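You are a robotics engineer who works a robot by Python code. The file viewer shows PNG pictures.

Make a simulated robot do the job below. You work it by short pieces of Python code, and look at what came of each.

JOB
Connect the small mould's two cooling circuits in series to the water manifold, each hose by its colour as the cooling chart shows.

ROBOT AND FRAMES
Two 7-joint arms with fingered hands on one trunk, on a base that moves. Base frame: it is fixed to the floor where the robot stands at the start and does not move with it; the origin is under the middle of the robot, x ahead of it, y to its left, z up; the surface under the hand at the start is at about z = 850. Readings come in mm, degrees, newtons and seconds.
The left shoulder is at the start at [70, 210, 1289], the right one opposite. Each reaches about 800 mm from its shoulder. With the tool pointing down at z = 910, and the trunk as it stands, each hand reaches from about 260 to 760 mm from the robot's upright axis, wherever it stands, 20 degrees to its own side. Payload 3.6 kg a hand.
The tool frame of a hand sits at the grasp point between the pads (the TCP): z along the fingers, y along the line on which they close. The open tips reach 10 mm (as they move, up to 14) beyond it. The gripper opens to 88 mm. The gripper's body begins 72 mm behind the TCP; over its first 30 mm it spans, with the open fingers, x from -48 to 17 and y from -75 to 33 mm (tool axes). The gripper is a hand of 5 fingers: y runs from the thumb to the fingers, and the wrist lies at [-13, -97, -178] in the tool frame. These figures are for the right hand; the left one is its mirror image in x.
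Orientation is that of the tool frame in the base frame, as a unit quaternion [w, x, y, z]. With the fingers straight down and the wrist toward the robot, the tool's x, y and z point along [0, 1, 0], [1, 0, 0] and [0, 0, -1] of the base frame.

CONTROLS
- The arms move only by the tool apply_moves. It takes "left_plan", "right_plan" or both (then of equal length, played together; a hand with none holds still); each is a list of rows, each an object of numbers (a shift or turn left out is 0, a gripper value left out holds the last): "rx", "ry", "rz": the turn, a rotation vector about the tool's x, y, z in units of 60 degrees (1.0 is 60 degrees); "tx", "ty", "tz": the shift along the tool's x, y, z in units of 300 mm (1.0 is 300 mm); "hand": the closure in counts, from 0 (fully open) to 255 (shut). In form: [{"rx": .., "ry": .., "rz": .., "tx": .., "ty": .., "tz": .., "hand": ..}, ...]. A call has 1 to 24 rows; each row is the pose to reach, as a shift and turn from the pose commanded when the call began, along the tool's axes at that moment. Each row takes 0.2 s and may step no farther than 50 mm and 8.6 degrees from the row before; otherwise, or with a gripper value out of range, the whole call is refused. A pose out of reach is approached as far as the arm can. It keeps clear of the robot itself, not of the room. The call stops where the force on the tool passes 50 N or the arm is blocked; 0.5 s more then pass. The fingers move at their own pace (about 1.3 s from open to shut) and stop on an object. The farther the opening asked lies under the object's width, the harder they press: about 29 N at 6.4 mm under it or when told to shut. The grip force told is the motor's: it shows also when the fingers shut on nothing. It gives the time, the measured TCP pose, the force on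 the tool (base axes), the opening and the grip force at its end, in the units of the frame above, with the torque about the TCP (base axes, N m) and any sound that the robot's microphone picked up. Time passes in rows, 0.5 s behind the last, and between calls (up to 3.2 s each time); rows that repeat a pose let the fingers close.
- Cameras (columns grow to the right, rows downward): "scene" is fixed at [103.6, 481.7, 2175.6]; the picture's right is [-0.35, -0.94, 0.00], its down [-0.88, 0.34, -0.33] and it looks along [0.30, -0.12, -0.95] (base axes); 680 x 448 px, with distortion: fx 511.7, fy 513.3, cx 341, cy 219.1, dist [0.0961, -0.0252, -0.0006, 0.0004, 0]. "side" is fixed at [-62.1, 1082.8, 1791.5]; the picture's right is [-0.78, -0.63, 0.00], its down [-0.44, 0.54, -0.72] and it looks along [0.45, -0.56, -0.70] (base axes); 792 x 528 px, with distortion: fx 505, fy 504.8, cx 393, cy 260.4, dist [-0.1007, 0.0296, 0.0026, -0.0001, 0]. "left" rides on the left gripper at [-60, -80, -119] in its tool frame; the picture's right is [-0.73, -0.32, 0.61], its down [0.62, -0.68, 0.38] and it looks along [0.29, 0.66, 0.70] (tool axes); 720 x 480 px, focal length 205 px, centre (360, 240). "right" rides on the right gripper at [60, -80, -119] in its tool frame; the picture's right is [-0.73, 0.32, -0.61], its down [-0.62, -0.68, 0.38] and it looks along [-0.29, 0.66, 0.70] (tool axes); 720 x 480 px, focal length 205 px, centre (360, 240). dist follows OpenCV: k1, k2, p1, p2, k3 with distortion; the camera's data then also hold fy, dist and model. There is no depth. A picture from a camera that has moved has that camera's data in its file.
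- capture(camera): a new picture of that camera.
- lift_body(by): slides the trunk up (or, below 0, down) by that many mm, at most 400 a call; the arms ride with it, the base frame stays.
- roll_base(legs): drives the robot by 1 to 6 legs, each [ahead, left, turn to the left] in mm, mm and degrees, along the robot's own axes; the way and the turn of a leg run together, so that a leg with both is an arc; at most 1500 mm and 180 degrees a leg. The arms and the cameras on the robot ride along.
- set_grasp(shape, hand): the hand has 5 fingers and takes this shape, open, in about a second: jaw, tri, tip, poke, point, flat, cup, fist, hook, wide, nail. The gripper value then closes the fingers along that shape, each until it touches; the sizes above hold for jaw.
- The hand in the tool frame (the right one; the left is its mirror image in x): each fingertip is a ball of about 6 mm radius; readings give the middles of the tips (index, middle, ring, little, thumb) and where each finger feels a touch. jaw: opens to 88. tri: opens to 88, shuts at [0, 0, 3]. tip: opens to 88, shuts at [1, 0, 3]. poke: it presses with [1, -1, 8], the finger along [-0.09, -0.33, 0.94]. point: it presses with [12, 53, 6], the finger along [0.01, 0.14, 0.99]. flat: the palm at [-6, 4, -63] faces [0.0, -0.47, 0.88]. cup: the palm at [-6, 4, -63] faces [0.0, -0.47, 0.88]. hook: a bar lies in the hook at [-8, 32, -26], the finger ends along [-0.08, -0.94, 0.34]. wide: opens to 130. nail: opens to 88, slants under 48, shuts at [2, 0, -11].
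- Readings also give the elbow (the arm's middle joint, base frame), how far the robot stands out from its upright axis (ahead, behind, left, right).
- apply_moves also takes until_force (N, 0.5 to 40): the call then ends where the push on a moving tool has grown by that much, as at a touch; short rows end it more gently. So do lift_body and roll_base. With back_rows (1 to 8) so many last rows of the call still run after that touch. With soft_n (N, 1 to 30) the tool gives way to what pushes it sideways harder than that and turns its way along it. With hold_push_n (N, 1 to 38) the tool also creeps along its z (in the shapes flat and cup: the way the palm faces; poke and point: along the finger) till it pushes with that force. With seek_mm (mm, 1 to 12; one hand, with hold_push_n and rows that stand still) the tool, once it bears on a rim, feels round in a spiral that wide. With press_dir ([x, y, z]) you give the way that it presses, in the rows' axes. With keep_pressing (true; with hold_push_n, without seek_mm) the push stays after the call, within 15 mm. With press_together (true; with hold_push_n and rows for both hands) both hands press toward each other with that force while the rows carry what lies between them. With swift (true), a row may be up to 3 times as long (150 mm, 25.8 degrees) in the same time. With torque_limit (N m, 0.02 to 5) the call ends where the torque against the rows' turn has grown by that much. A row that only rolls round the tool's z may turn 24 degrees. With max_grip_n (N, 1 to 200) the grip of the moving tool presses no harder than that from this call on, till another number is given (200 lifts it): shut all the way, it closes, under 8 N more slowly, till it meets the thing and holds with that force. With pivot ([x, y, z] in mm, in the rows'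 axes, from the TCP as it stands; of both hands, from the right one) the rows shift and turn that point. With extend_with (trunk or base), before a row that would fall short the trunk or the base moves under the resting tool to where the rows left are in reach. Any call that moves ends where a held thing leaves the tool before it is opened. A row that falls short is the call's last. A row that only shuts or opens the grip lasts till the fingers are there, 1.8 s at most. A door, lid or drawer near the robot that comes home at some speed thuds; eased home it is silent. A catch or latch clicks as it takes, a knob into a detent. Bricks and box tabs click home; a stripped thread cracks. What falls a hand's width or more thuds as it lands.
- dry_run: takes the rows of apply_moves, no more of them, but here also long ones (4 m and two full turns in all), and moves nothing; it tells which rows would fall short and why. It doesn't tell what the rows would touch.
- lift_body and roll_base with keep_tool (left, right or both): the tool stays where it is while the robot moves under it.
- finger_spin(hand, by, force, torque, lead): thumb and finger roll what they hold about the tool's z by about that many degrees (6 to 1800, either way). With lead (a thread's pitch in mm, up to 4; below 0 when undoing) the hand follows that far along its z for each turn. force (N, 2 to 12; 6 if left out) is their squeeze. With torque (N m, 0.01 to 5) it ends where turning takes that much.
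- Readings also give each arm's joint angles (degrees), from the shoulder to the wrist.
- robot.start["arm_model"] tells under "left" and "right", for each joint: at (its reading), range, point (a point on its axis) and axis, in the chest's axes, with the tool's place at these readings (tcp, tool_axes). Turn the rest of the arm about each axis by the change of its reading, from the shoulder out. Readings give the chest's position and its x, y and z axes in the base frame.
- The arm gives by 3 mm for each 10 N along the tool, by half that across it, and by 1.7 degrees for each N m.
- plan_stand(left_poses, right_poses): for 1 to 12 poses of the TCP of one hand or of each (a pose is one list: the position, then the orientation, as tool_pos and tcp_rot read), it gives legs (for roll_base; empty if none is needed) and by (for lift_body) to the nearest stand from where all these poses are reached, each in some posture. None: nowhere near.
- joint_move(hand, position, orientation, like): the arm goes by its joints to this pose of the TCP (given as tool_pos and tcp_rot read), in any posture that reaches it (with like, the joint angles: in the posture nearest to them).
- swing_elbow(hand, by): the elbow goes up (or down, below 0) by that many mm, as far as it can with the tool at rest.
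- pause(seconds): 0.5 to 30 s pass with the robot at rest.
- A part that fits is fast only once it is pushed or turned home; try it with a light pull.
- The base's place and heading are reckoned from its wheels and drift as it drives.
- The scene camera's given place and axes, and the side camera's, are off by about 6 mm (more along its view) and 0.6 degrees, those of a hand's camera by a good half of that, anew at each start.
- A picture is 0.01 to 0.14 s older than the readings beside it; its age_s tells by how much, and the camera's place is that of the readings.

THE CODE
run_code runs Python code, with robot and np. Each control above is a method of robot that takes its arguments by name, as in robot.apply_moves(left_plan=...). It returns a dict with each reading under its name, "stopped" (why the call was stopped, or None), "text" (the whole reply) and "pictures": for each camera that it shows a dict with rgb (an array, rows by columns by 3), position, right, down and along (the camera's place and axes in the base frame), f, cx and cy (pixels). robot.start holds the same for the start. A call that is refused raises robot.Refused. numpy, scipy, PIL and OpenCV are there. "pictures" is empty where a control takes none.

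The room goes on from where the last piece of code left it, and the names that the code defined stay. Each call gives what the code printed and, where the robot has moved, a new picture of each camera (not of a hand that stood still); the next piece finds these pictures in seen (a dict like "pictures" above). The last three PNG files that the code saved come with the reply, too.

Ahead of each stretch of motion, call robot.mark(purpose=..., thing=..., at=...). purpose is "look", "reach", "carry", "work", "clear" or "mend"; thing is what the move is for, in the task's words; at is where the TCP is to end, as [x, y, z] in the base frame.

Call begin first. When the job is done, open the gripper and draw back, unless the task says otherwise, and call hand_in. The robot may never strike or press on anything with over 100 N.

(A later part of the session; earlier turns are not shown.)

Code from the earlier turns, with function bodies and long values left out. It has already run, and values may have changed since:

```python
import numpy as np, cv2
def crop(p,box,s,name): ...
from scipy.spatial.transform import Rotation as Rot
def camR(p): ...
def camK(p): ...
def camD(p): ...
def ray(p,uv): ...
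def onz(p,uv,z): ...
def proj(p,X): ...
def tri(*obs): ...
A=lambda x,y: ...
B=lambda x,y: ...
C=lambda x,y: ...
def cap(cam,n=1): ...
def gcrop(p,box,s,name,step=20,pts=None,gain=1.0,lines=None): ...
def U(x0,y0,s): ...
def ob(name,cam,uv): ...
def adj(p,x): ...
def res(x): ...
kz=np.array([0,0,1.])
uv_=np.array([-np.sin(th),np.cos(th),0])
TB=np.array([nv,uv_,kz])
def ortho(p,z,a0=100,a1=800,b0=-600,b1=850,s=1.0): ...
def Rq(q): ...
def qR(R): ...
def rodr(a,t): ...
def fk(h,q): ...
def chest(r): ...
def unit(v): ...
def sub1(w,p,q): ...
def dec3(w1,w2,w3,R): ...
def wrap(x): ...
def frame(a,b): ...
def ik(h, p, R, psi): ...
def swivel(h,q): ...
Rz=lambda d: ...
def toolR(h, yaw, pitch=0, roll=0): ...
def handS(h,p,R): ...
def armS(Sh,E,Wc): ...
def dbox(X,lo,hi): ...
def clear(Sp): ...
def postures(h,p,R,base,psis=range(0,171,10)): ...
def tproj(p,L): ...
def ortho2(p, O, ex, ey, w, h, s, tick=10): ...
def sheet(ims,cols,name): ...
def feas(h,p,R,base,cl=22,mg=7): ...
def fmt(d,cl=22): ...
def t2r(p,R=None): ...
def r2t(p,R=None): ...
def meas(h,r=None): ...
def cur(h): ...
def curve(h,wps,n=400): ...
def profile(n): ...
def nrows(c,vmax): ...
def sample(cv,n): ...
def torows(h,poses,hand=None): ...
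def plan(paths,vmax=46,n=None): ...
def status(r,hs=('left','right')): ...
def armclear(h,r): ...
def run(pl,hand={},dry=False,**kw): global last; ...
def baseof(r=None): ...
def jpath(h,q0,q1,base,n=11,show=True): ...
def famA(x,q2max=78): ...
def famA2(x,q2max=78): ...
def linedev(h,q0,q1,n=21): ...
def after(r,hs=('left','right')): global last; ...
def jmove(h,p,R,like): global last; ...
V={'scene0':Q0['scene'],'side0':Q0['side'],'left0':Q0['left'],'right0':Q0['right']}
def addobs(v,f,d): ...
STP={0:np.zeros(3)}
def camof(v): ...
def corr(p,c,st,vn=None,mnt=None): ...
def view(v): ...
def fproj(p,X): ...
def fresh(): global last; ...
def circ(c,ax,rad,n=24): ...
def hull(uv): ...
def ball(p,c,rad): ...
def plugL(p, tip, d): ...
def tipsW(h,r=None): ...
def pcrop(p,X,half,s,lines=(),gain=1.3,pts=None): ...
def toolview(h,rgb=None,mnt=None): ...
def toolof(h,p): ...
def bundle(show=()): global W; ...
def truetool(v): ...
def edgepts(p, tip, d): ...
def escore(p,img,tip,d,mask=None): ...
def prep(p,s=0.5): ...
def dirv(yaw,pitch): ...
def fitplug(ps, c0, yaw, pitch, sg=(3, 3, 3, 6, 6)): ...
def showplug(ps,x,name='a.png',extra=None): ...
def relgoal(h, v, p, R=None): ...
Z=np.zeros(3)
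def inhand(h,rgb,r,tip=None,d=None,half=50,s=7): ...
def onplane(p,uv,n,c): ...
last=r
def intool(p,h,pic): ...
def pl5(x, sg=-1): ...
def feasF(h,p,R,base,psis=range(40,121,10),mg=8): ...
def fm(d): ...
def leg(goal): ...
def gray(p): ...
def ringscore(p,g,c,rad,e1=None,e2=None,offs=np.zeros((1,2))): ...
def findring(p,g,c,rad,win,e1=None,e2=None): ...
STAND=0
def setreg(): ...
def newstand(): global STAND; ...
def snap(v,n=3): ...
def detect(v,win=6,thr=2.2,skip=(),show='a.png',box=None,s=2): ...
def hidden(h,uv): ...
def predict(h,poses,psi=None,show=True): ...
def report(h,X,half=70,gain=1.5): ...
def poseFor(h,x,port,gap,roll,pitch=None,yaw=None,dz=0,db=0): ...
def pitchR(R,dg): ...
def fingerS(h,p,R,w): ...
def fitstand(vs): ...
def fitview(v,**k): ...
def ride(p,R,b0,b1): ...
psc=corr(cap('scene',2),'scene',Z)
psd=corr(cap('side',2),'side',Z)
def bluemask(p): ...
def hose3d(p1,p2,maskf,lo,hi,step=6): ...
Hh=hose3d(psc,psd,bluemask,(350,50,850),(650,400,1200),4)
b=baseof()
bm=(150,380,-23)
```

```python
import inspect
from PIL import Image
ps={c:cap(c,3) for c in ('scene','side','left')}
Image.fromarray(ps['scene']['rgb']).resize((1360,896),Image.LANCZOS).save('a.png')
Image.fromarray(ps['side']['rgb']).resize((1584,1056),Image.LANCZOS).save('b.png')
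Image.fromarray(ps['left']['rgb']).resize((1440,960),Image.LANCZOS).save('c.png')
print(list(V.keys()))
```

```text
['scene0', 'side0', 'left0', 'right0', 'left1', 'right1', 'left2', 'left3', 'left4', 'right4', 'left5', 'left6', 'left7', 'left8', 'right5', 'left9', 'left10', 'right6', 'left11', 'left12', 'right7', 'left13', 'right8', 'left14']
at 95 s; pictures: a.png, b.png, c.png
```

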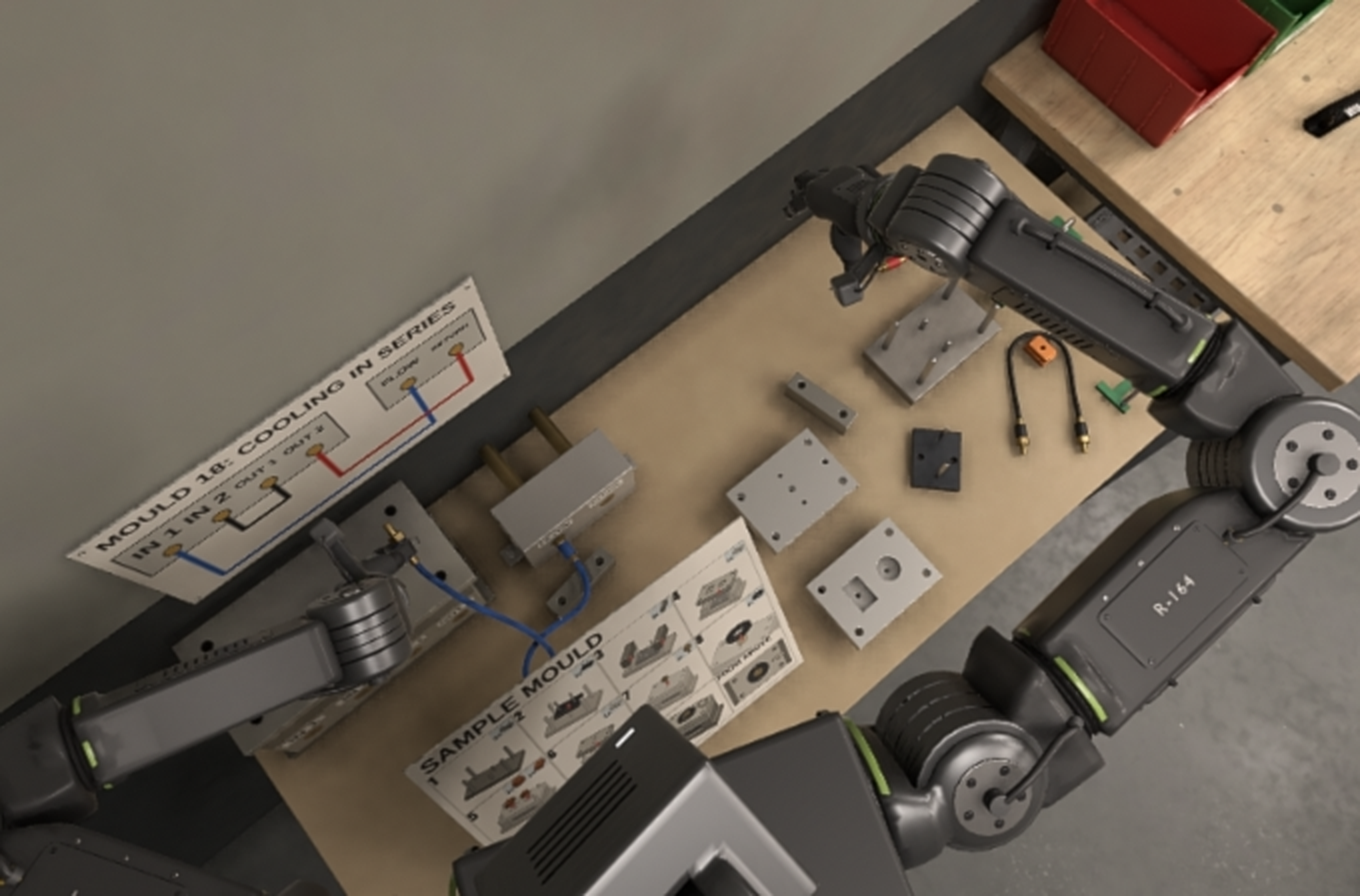

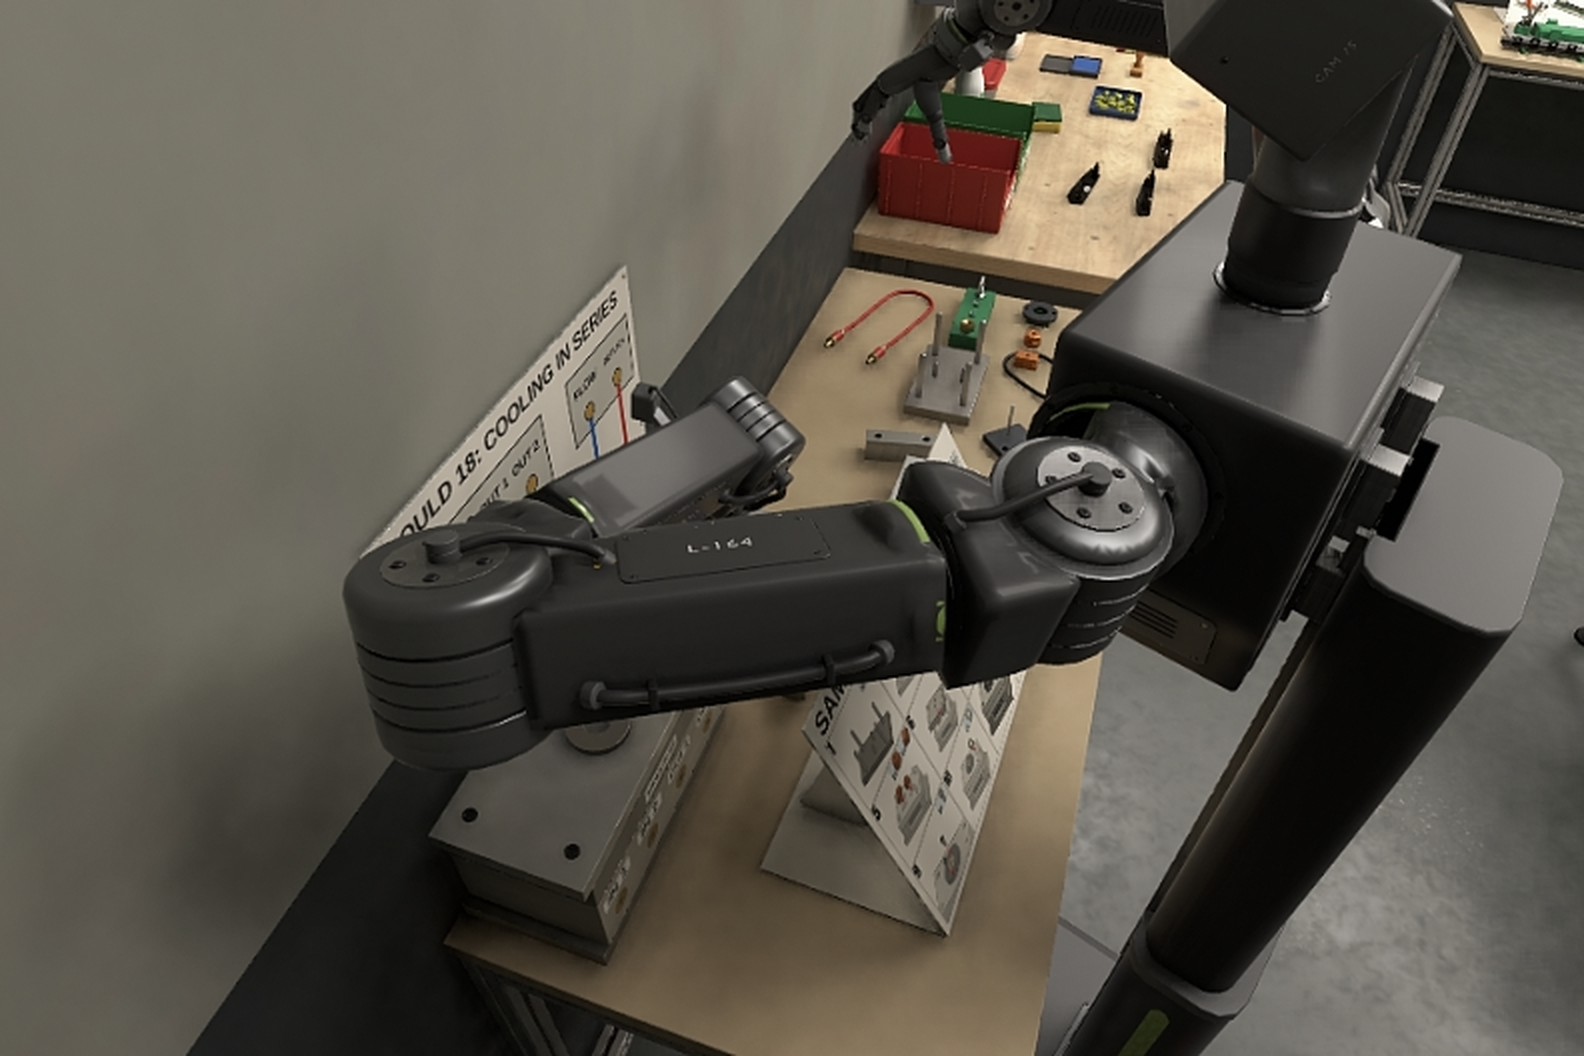

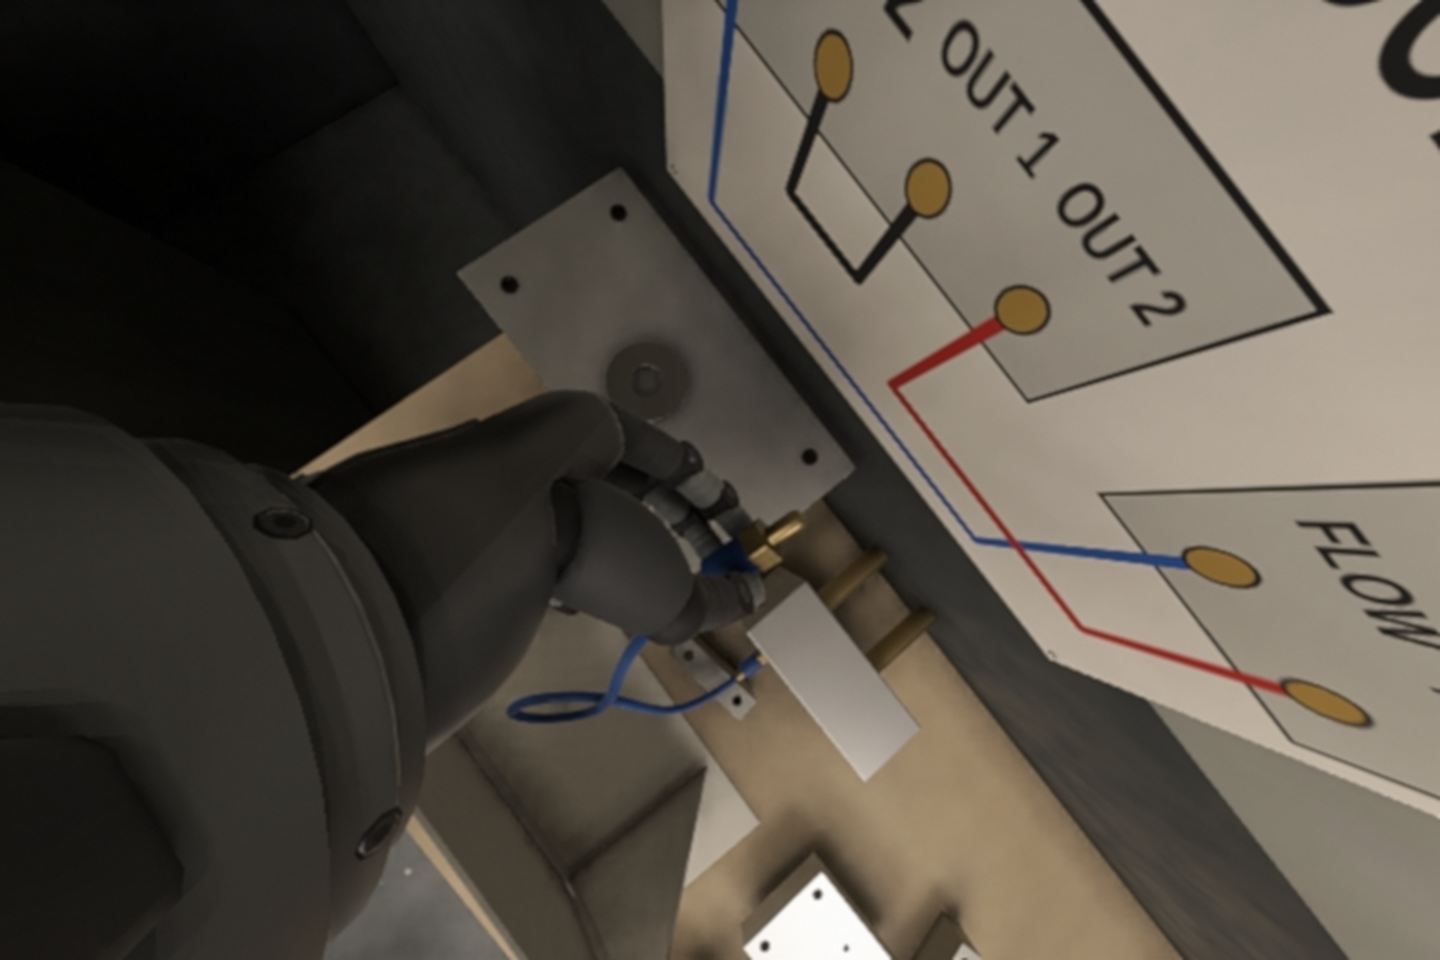

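```python
print(baseof(),cur('left')[0],last['left_width'],last['left_fingertips'])
xh=[31.5,-1.3,3,0,6]
rgb=ps['left']['rgb']
ims=[inhand('left',rgb,last,*pl5(x),half=40,s=8) for x in ([31.5,-1.3,3,0,6],[31.5,-1.3,3,0,12])]
sheet(ims,2,'a.png')
for roll in (15,22,30):
    p,R=poseFor('left',xh,'IN1',0,roll)
    for base in [(149.5,461,-19.7,1403),(149.5,461,-19.7,1350),(149.5,461,-19.7,1300),(149.5,461,-10,1403),(149.5,461,-10,1350),(149.5,461,0,1403),(149.5,461,0,1350)]:
        print(roll,base,fm(feasF('left',p,R,base)))
```

```text
(np.float64(151.67793841557955), np.float64(463.43808601190426), np.float64(-19.797018879317577), np.float64(1403.8)) [ 610.8  477.6 1159.1] 11.7 [[-8.1, 10.0, 2.8], [6.9, 10.8, 3.2], [21.5, -3.7, -55.3], [31.2, -4.8, -58.7], [-0.4, -13.9, 1.8]]
yaw -0.0 pitch 6.0 plug dir [1.0, 0.0, 0.0]
15 (149.5, 461, -19.7, 1403) 50:68 60:67
15 (149.5, 461, -19.7, 1350) 60:68
15 (149.5, 461, -19.7, 1300) -
15 (149.5, 461, -10, 1403) 60:66 70:65
15 (149.5, 461, -10, 1350) 60:67
15 (149.5, 461, 0, 1403) 60:64 70:63
15 (149.5, 461, 0, 1350) 60:65
yaw 0.0 pitch 6.0 plug dir [1.0, 0.0, -0.0]
22 (149.5, 461, -19.7, 1403) 50:84 60:84
22 (149.5, 461, -19.7, 1350) 60:85 70:84
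22 (149.5, 461, -19.7, 1300) -
22 (149.5, 461, -10, 1403) 60:83 70:82 80:81
22 (149.5, 461, -10, 1350) 60:84 70:84
22 (149.5, 461, 0, 1403) 60:81 70:81 80:80
22 (149.5, 461, 0, 1350) 60:83 70:82
yaw -0.0 pitch 6.0 plug dir [1.0, -0.0, 0.0]
30 (149.5, 461, -19.7, 1403) 50:105 60:105
30 (149.5, 461, -19.7, 1350) -
30 (149.5, 461, -19.7, 1300) -
30 (149.5, 461, -10, 1403) 50:105 60:105 70:104 80:103
30 (149.5, 461, -10, 1350) 60:106 70:106 80:104
30 (149.5, 461, 0, 1403) 60:103 70:103 80:102 90:101 100:99
30 (149.5, 461, 0, 1350) 60:105 70:105 80:104
at 95 s; pictures: a.png
```

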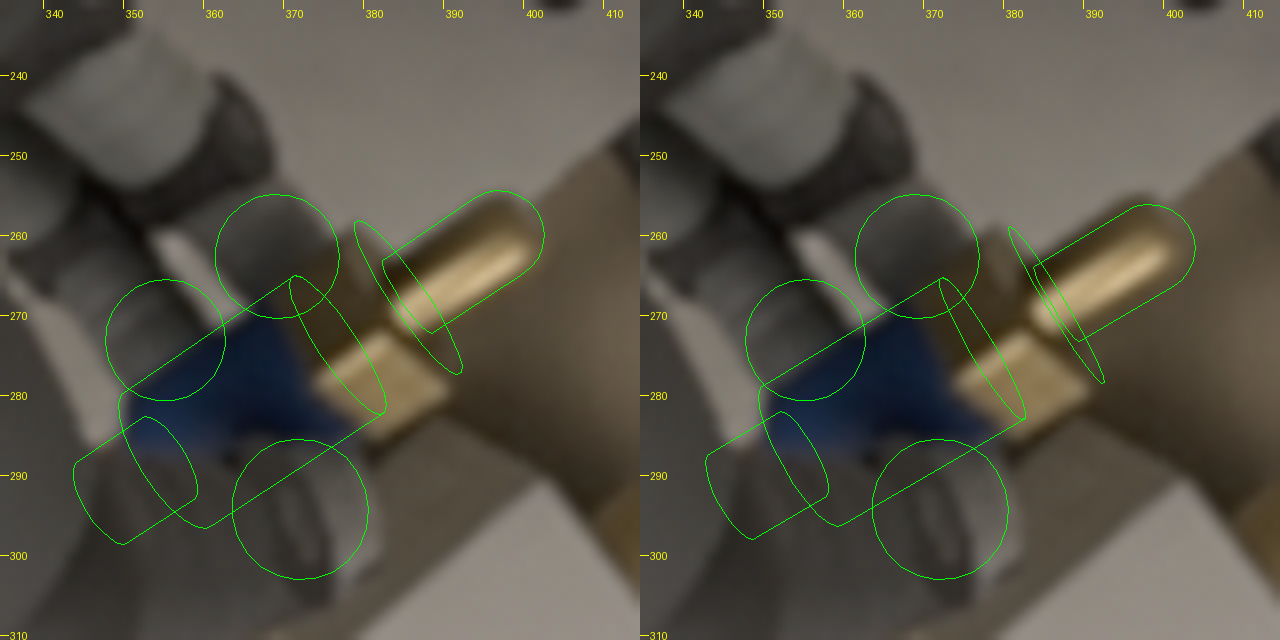

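```python
xh=[31.2,-1.4,3,0,5.5]
pA,RA=poseFor('left',xh,'IN1',14,22,dz=0)
print(pA)
wps=[((590,570,1115),toolR('left',-16,26,36)),((545,660,1030),toolR('left',-8,16,30)),((532,695,950),toolR('left',-2,9,24)),(pA,RA)]
pl=plan({'left':wps},vmax=42)
predict('left',pl['left'])
r=run(pl,dry=True)
for k,x in feasF('left',pA,RA,baseof(),mg=0).items(): print(k,x[1],x[2])
```

```text
yaw 0.0 pitch 5.5 plug dir [1.0, 0.0, -0.0]
[539.7 700.6 902.6]
0 [ 608.5  492.8 1153.7] 78 [  97.8   61.2 -117.4  140.1 -128.6   73.6   17.6] 4 arm 134 {'sign': 118, 'mould': 130, 'man': 224, 'wall': 116}
1 [ 602.8  522.4 1141.3] 78 [  97.2   67.  -119.7  141.7 -130.5   72.9   13.4] 2 arm 154 {'sign': 108, 'mould': 120, 'man': 230, 'wall': 119}
2 [ 593.8  557.5 1122.8] 78 [  94.4   74.2 -121.2  142.9 -133.6   72.2    7.9] 1 arm 174 {'sign': 94, 'mould': 104, 'man': 239, 'wall': 125}
3 [ 582.1  590.  1101.1] 78 [  85.7   80.4 -116.9  143.  -136.4   72.     2.8] 1 arm 160 {'sign': 82, 'mould': 87, 'man': 249, 'wall': 132}
4 [ 566.9  619.2 1077.1] 74 [  89.8   83.7 -127.1  142.4 -139.6   69.8    1.5] 2 arm 148 {'sign': 76, 'mould': 67, 'man': 262, 'wall': 141}
5 [ 552.1  645.4 1049.7] 70 [  86.2   85.9 -129.7  140.6 -143.1   67.9    0.6] 3 arm 135 {'sign': 68, 'mould': 48, 'man': 276, 'wall': 151}
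6 [ 541.8  667.8 1017.4] 66 [  70.1   85.4 -119.3  136.5 -145.5   66.5    0.6] 7 arm 119 {'sign': 64, 'mould': 37, 'man': 289, 'wall': 154}
7 [534.5 685.6 981.5] 62 [  60.5   82.3 -114.9  130.8 -146.6   65.3    1.8] 13 arm 102 {'sign': 59, 'mould': 39, 'man': 296, 'wall': 155}
8 [532.3 696.3 942.4] 58 [  59.1   76.5 -118.   123.3 -145.8   63.5    3.9] 18 arm 85 {'sign': 46, 'mould': 42, 'man': 298, 'wall': 149}
9 [536.4 699.9 915.8] 54 [  62.4   71.3 -124.2  117.  -143.5   60.2    5.2] 21 arm 80 {'sign': 47, 'mould': 37, 'man': 295, 'wall': 141}
10 [539.7 700.6 902.6] 54 [  59.7   69.3 -122.2  113.6 -142.1   59.4    4.2] 22 arm 79 {'sign': 51, 'mould': 27, 'man': 290, 'wall': 135}
every row is in reach
left fingertips at the last pose, as now bent (base frame): [[274.0, 848.0, 897.0], [260.0, 844.0, 895.0], [239.0, 844.0, 953.0], [229.0, 841.0, 957.0], [274.0, 825.0, 906.0]]
50 [  66.8   67.4 -131.1  113.6 -141.7   57.3    7.4] 15.921623525294876
60 [  46.4   71.4 -106.1  113.6 -143.    62.5   -0.4] 18.475187532539962
at 95 s; pictures: scene, side
```

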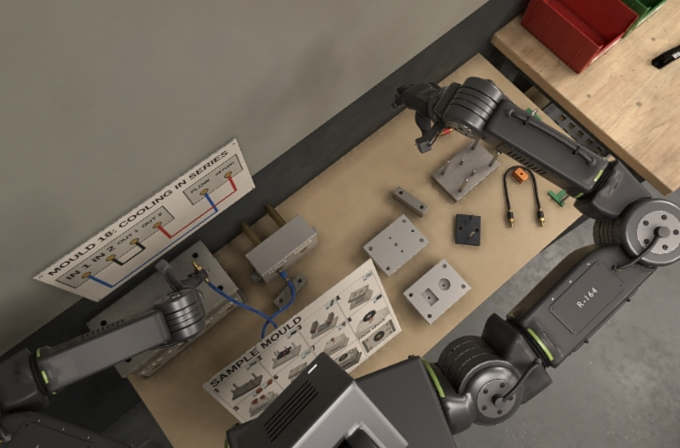

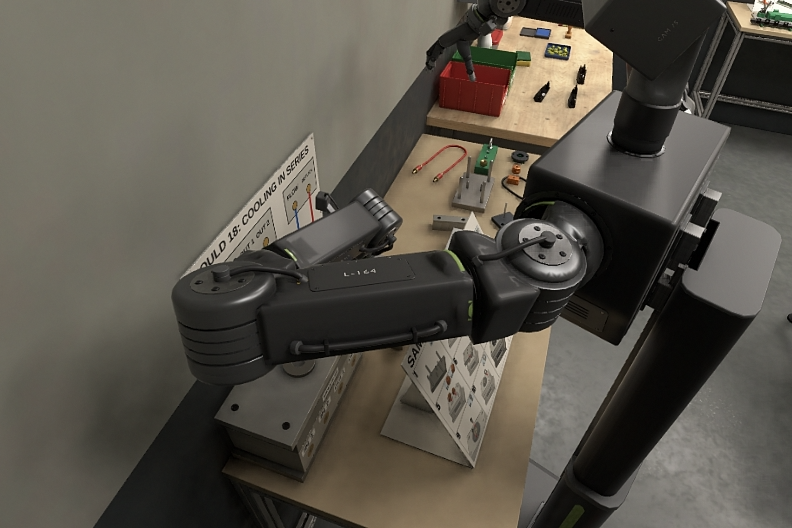

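```python
wps=[((588,540,1105),toolR('left',-14,22,33)),((552,620,1035),toolR('left',-7,13,26)),((534,685,955),toolR('left',-2,8,22)),(pA,RA)]
pl=plan({'left':wps},vmax=42)
predict('left',pl['left'])
print(robot.start['arm_model']['left'])
pL=corr(ps['left'],'left',STP[STAND]);pS=corr(ps['scene'],'scene',Z)
G=hose3d(pL,pS,bluemask,(300,250,850),(620,560,1180),5)
print(len(G))
import collections
for z in range(850,1180,20):
    g=G[(G[:,2]>=z)&(G[:,2]<z+20)]
    if len(g): print(z,len(g),g.min(0),g.max(0))
```

```text
0 [ 607.   489.  1149.2] 78 [  96.9   59.6 -116.8  139.4 -128.2   74.4   18. ] 5 arm 129 {'sign': 115, 'mould': 126, 'man': 218, 'wall': 116}
1 [ 598.9  511.8 1129.5] 78 [  94.3   62.3 -117.9  139.7 -129.    75.4   14.9] 4 arm 138 {'sign': 102, 'mould': 110, 'man': 214, 'wall': 119}
2 [ 588.  540. 1105.] 78 [  90.1   65.6 -118.1  139.7 -130.5   76.9   11. ] 4 arm 149 {'sign': 87, 'mould': 91, 'man': 214, 'wall': 123}
3 [ 575.2  568.2 1081.3] 78 [  83.9   69.4 -116.8  139.7 -133.1   78.     8.5] 3 arm 145 {'sign': 69, 'mould': 70, 'man': 220, 'wall': 130}
4 [ 561.7  596.2 1057.7] 74 [  85.1   71.3 -123.8  139.  -135.3   76.4    8.3] 5 arm 128 {'sign': 57, 'mould': 51, 'man': 233, 'wall': 137}
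5 [ 550.9  623.2 1031.7] 70 [  84.    72.6 -128.4  136.9 -137.4   74.7    7.7] 6 arm 111 {'sign': 48, 'mould': 36, 'man': 249, 'wall': 142}
6 [ 542.1  649.6 1004.5] 66 [  79.5   74.5 -129.4  133.8 -140.5   71.9    6.7] 9 arm 97 {'sign': 44, 'mould': 33, 'man': 266, 'wall': 146}
7 [535.4 673.9 974.8] 62 [  72.2   75.2 -126.9  129.2 -142.8   69.     5.6] 12 arm 86 {'sign': 44, 'mould': 38, 'man': 281, 'wall': 148}
8 [534.6 690.9 940. ] 54 [  73.4   71.1 -133.9  122.3 -143.    62.8    8.2] 13 arm 79 {'sign': 39, 'mould': 39, 'man': 290, 'wall': 145}
9 [537.5 698.1 915.2] 50 [  70.9   68.1 -134.5  116.7 -142.2   58.5    8.7] 12 arm 78 {'sign': 46, 'mould': 36, 'man': 292, 'wall': 139}
10 [539.7 700.6 902.6] 50 [  66.8   67.4 -131.1  113.6 -141.7   57.3    7.4] 16 arm 79 {'sign': 51, 'mould': 27, 'man': 290, 'wall': 135}
{'at': [-12.22, 117.08, 25.57, 117.0, 94.52, -58.61, 42.79], 'range': [[-66.0, 170.0], [-23.0, 147.0], [-147.0, 147.0], [2.0, 144.0], [-164.0, 164.0], [-81.0, 81.0], [-172.0, 172.0]], 'point': [[67.0, 141.5, 0.4], [67.0, 209.4, 0.4], [75.7, 291.3, 41.5], [124.2, 476.7, 142.6], [215.3, 443.2, 153.3], [376.6, 328.5, 146.2], [409.8, 328.6, 102.4]], 'axis': [[0.0, -1.0, -0.0007], [0.9778, 0.0001, -0.2094], [-0.0953, -0.89, -0.4458], [0.2539, 0.4113, -0.8754], [-0.8143, 0.5793, 0.0359], [-0.5403, -0.734, -0.4115], [-0.6051, -0.0009, 0.7962]], 'slides': [False, False, False, False, False, False, False], 'tcp': [474.2, 316.1, -31.2], 'tool_axes': [[-0.0008, 1.0, 0.0005], [1.0, 0.0008, 0.0041], [0.0041, 0.0005, -1.0]]}
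489
870 4 [565. 330. 880.] [570. 330. 885.]
890 31 [495. 330. 890.] [570. 430. 905.]
910 46 [490. 335. 910.] [570. 430. 925.]
930 32 [490. 360. 930.] [510. 435. 945.]
950 40 [485. 375. 950.] [515. 440. 965.]
970 49 [480. 395. 970.] [520. 445. 985.]
990 54 [470. 410. 990.] [ 525.  445. 1005.]
1010 52 [ 460.  425. 1010.] [ 530.  460. 1025.]
1030 36 [ 460.  435. 1030.] [ 535.  460. 1045.]
1050 33 [ 500.  440. 1050.] [ 540.  455. 1065.]
1070 26 [ 505.  445. 1070.] [ 545.  460. 1085.]
1090 25 [ 515.  450. 1090.] [ 550.  465. 1105.]
1110 21 [ 525.  455. 1110.] [ 555.  465. 1125.]
1130 20 [ 530.  460. 1130.] [ 560.  470. 1145.]
1150 14 [ 540.  465. 1150.] [ 560.  470. 1165.]
1170 6 [ 550.  465. 1170.] [ 570.  475. 1175.]
at 95 s; pictures: none, as the robot has not moved
```

```python
robot.mark(purpose='carry',thing='blue hose plug to IN 1',at=[float(v) for v in t2r(pA)])
wps=[((588,540,1105),toolR('left',-14,22,33)),((552,620,1035),toolR('left',-7,13,26)),((541,655,1000),toolR('left',-4,10,24))]
pl=plan({'left':wps},vmax=36)
r=run(pl)
snap('left15');detect('left15',show='b.png')
report('left',(500,520,950),half=110)
```

```text
left rows 9 off [-2.2 -0.9  0.3] 0.21
t 97.7 stopped None trunk [-12.4, 486.6, 1401.1] base [-14.3, 487.5, 0.2]
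left T [ 538.8  654.1 1000.3] F [ 0.4 -0.1 -0.4] w 11.6 g 7.5 q [81.3, 74.1, -131.7, 134.1, -140.1, 72.1, 7.8] sw 65 clr {'sign': 43, 'mould': 35, 'man': 269, 'wall': 147}
   left_touch : [[-7.6, 7.3, 2.0], [8.1, 7.0, 1.5], None, None, [-0.9, -9.2, 4.2]]
   left joints allow a turn about the tool's z of : [20.0, -300.0]
   stops so far : 1
hole_bl [2.3 0.1] 6.4; hole_fl [ 2.1 -0.2] 6.3;
at 98 s; pictures: scene, left, side, b.png, a.png
```

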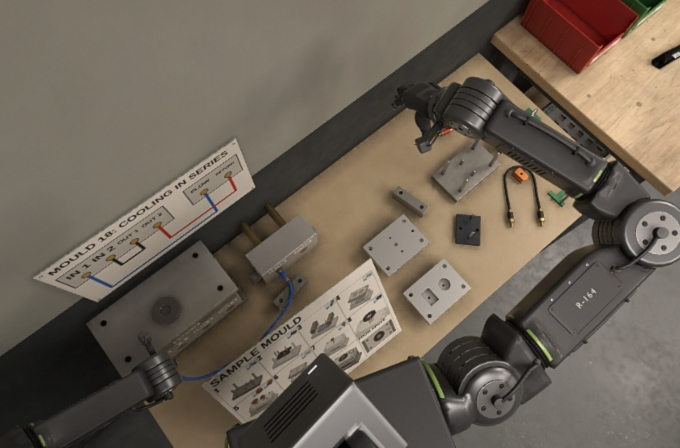

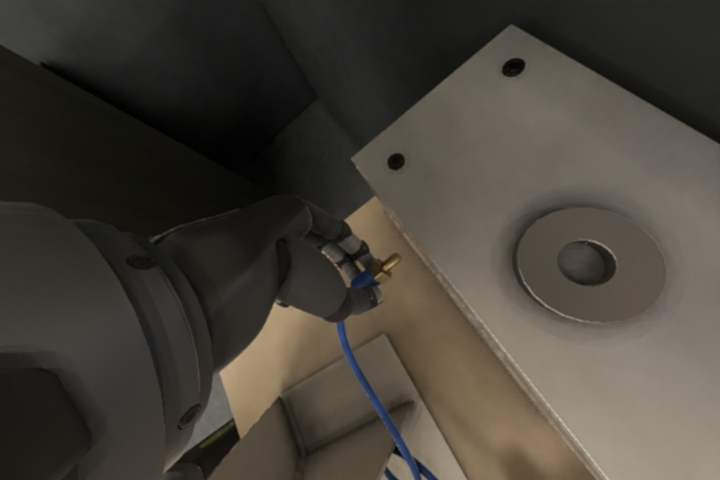

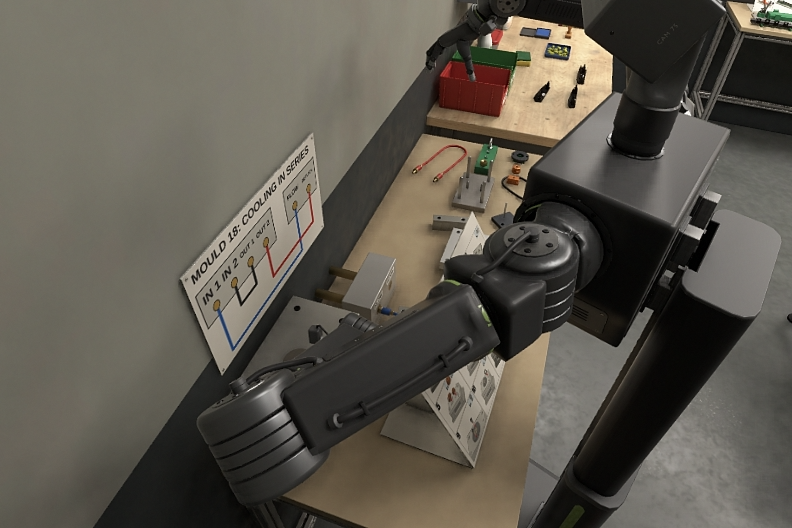

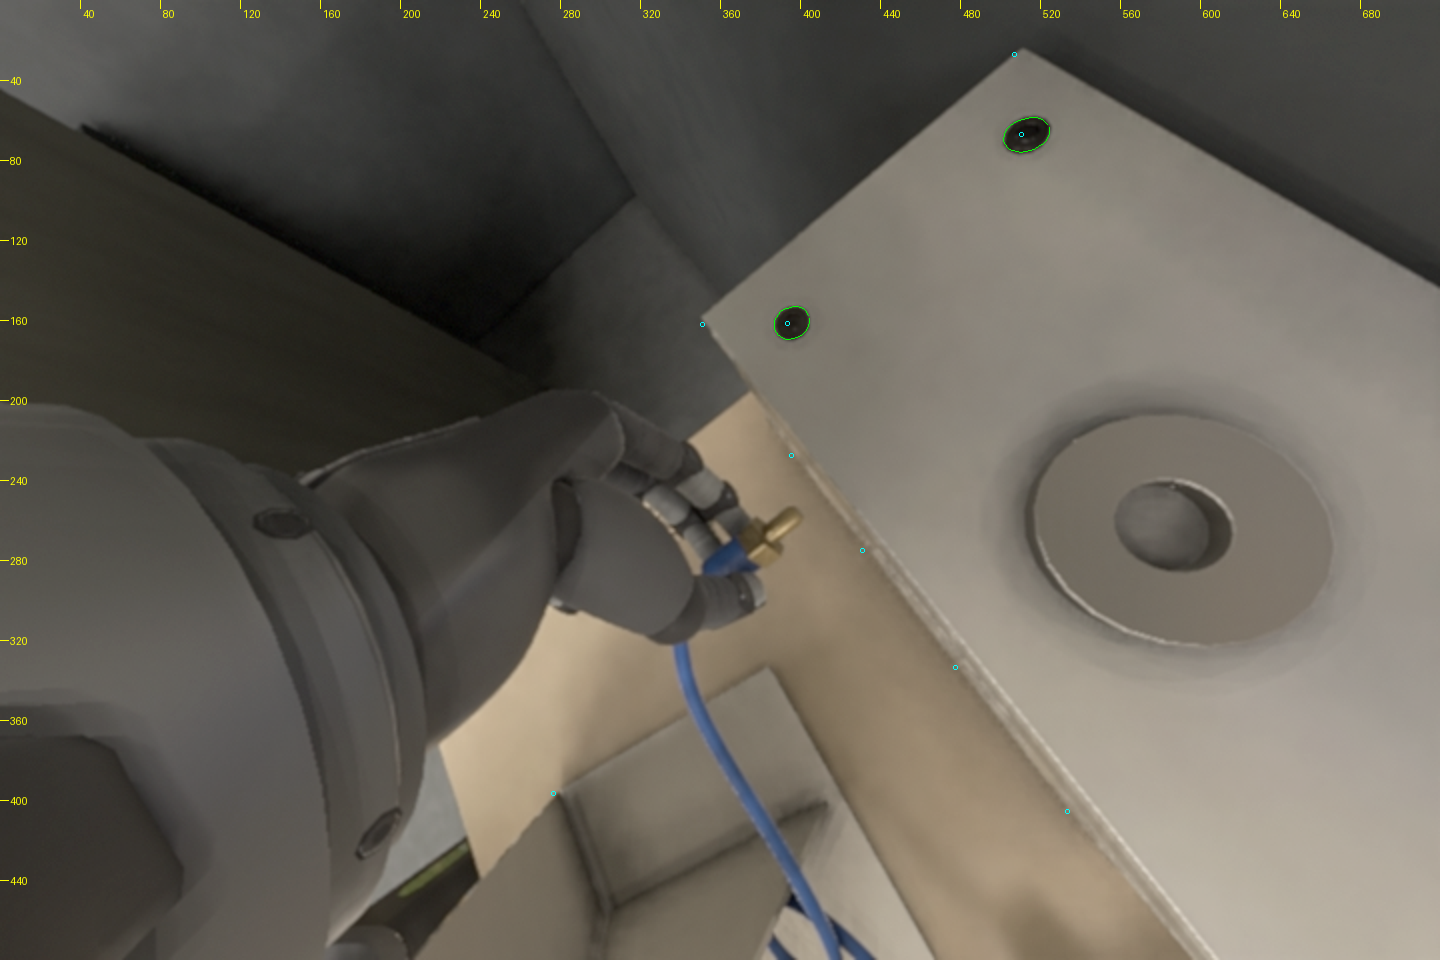

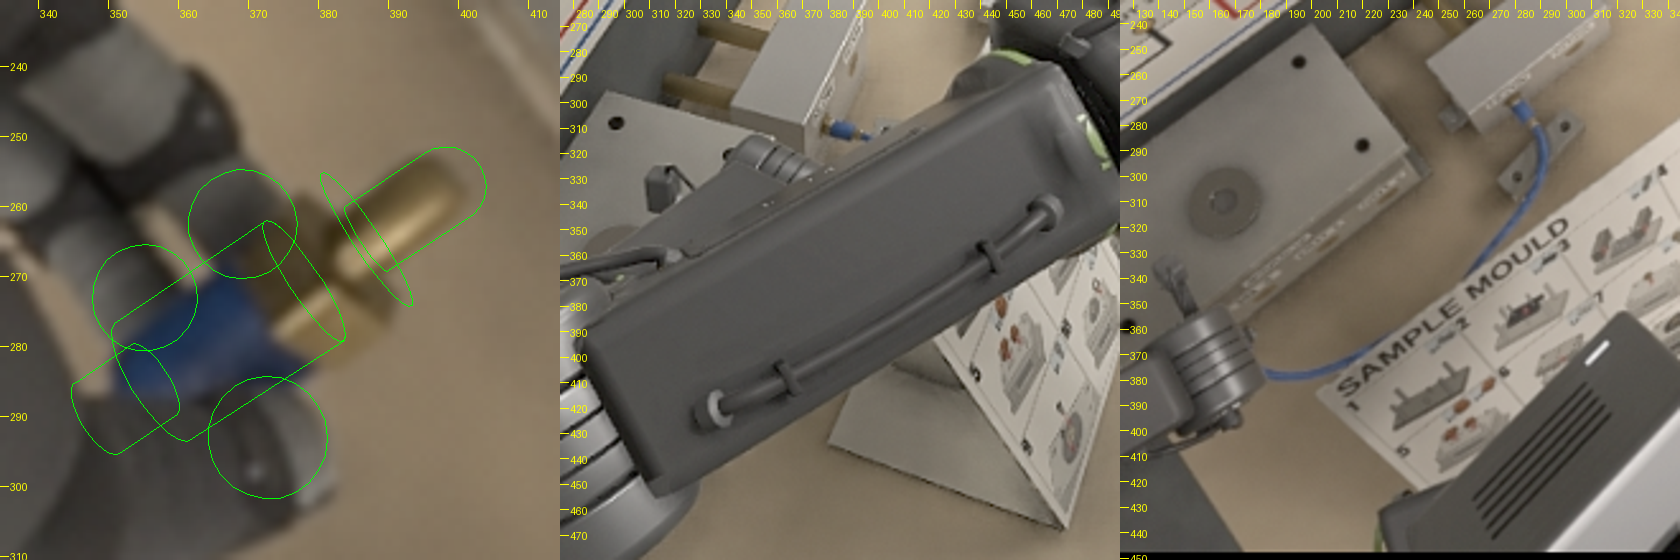

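```python
fitview('left15')
pA,RA=poseFor('left',xh,'IN1',12,22)
pg,Rg=relgoal('left','left15',pA,RA)
print(pg-pA,np.degrees(Rot.from_matrix(Rg@RA.T).as_rotvec()))
wps=[((534,688,948),toolR('left',-1,7,22)),(pg,Rg)]
pl=plan({'left':wps},vmax=30)
r=run(pl)
snap('left16');detect('left16',show='b.png')
report('left',(560,690,900),half=60)
```

```text
left15 shift [-1.1  0.7  0.4] res 0.12 tool [ 539.4  655.1 1000.6]
yaw 0.0 pitch 5.5 plug dir [1.0, 0.0, -0.0]
[ 1.6 -0.1 -0.6] [-0.1  0.  -0.2]
left rows 6 off [-1.2 -1.8 -1.1] 0.4
t 99.4 stopped None trunk [-12.0, 486.6, 1403.6] base [-14.3, 487.5, 0.2]
left T [542.1 698.7 900.9] F [-0.2 -0.7 -0.2] w 11.0 g 6.7 q [62.0, 68.7, -124.6, 113.9, -142.3, 59.1, 5.5] sw 53 clr {'sign': 51, 'mould': 25, 'man': 288, 'wall': 133}
   left_touch : [[-7.7, 6.5, 2.5], [6.5, 7.3, 3.1], None, None, [0.0, -9.3, 3.0]]
   left joints allow a turn about the tool's z of : [20.0, -300.0]
   stops so far : 1
hole_fl [5.5 3.7] 3.5;
at 102 s; pictures: scene, left, side, b.png, a.png
```

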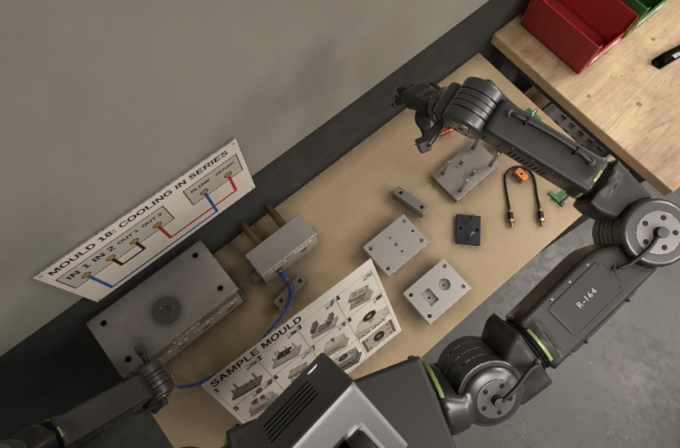

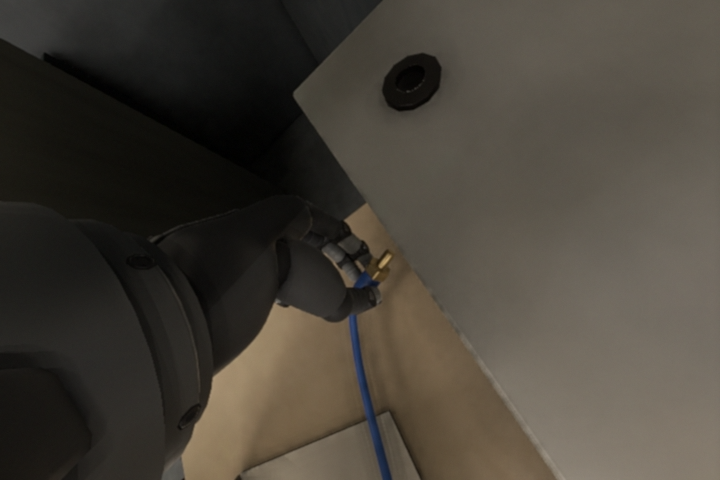

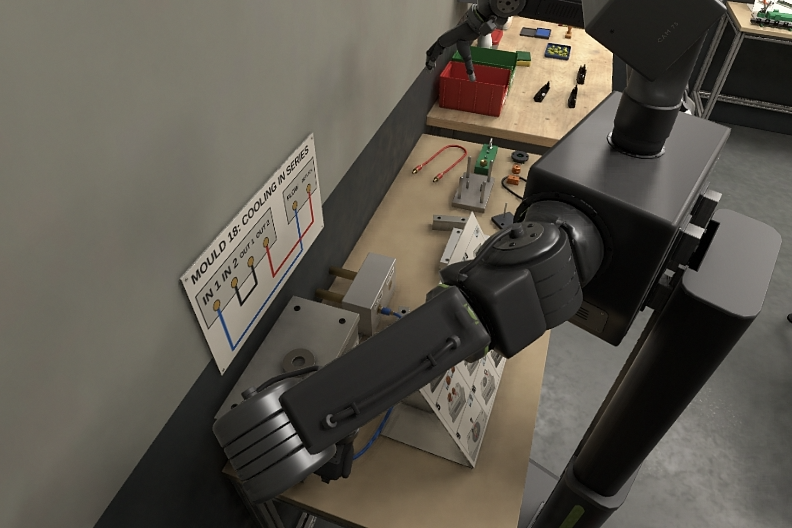

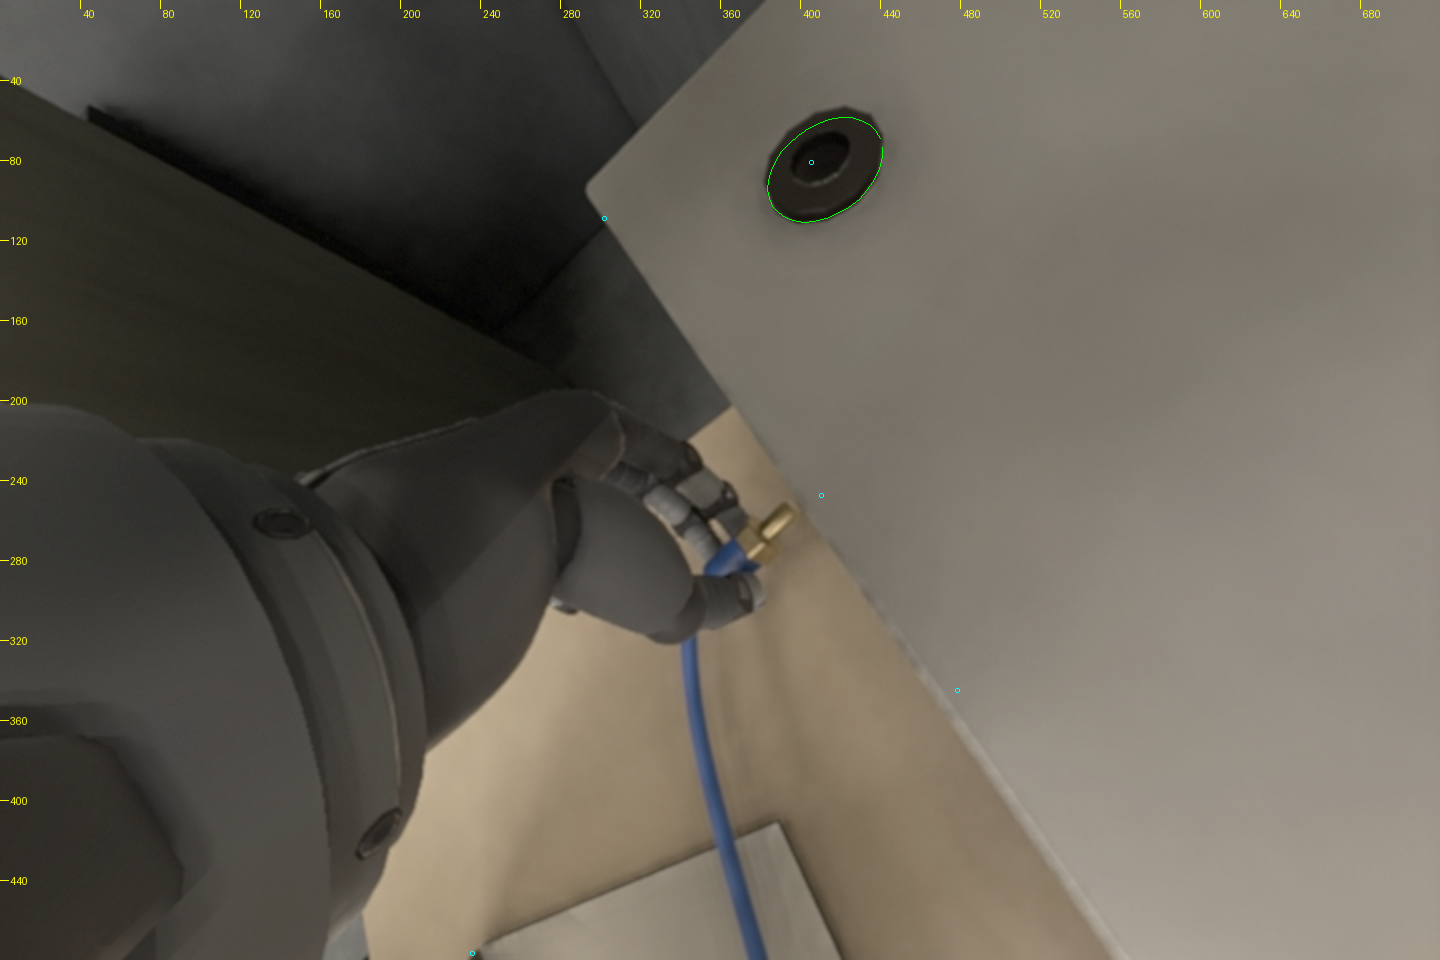

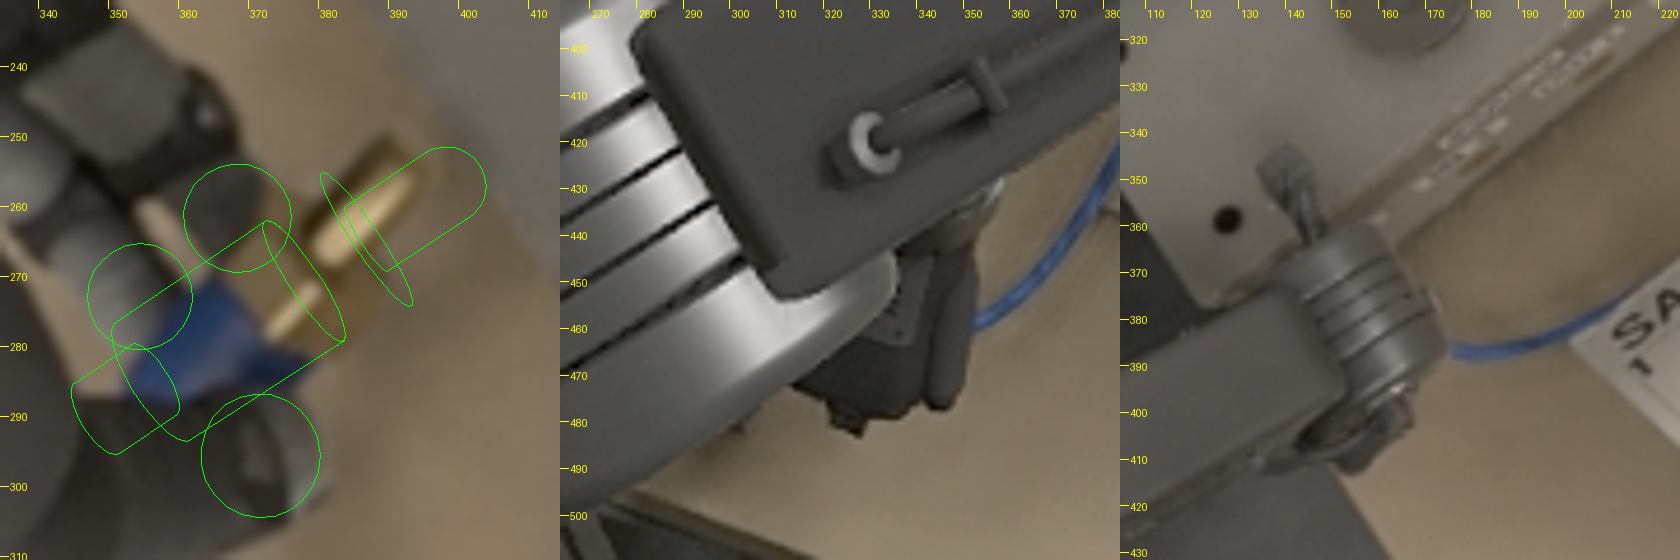

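```python
print(last['left_fingertips'])
rgb=V['left16']['rgb']
c=[[31.2,-1.4,3,0,-8],[31.2,-1.4,3,0,-14],[31.2,-1.4,3,6,-6],[30,-1.4,3,10,0],[31.2,-1.8,3,4,-10],[30,-1.8,3,12,-4]]
ims=[inhand('left',rgb,last,*pl5(x),half=36,s=8) for x in c]
sheet(ims,3,'a.png')
pS=corr(cap('side',4),'side',Z)
gcrop(pS,(280,400,420,500),10,'b.png',gain=2.0)
```

```text
[[-7.8, 11.2, 2.9], [7.5, 11.4, 3.3], [21.5, -3.7, -55.3], [31.2, -4.8, -58.7], [0.3, -14.6, 1.9]]
at 103 s; pictures: a.png, b.png
```

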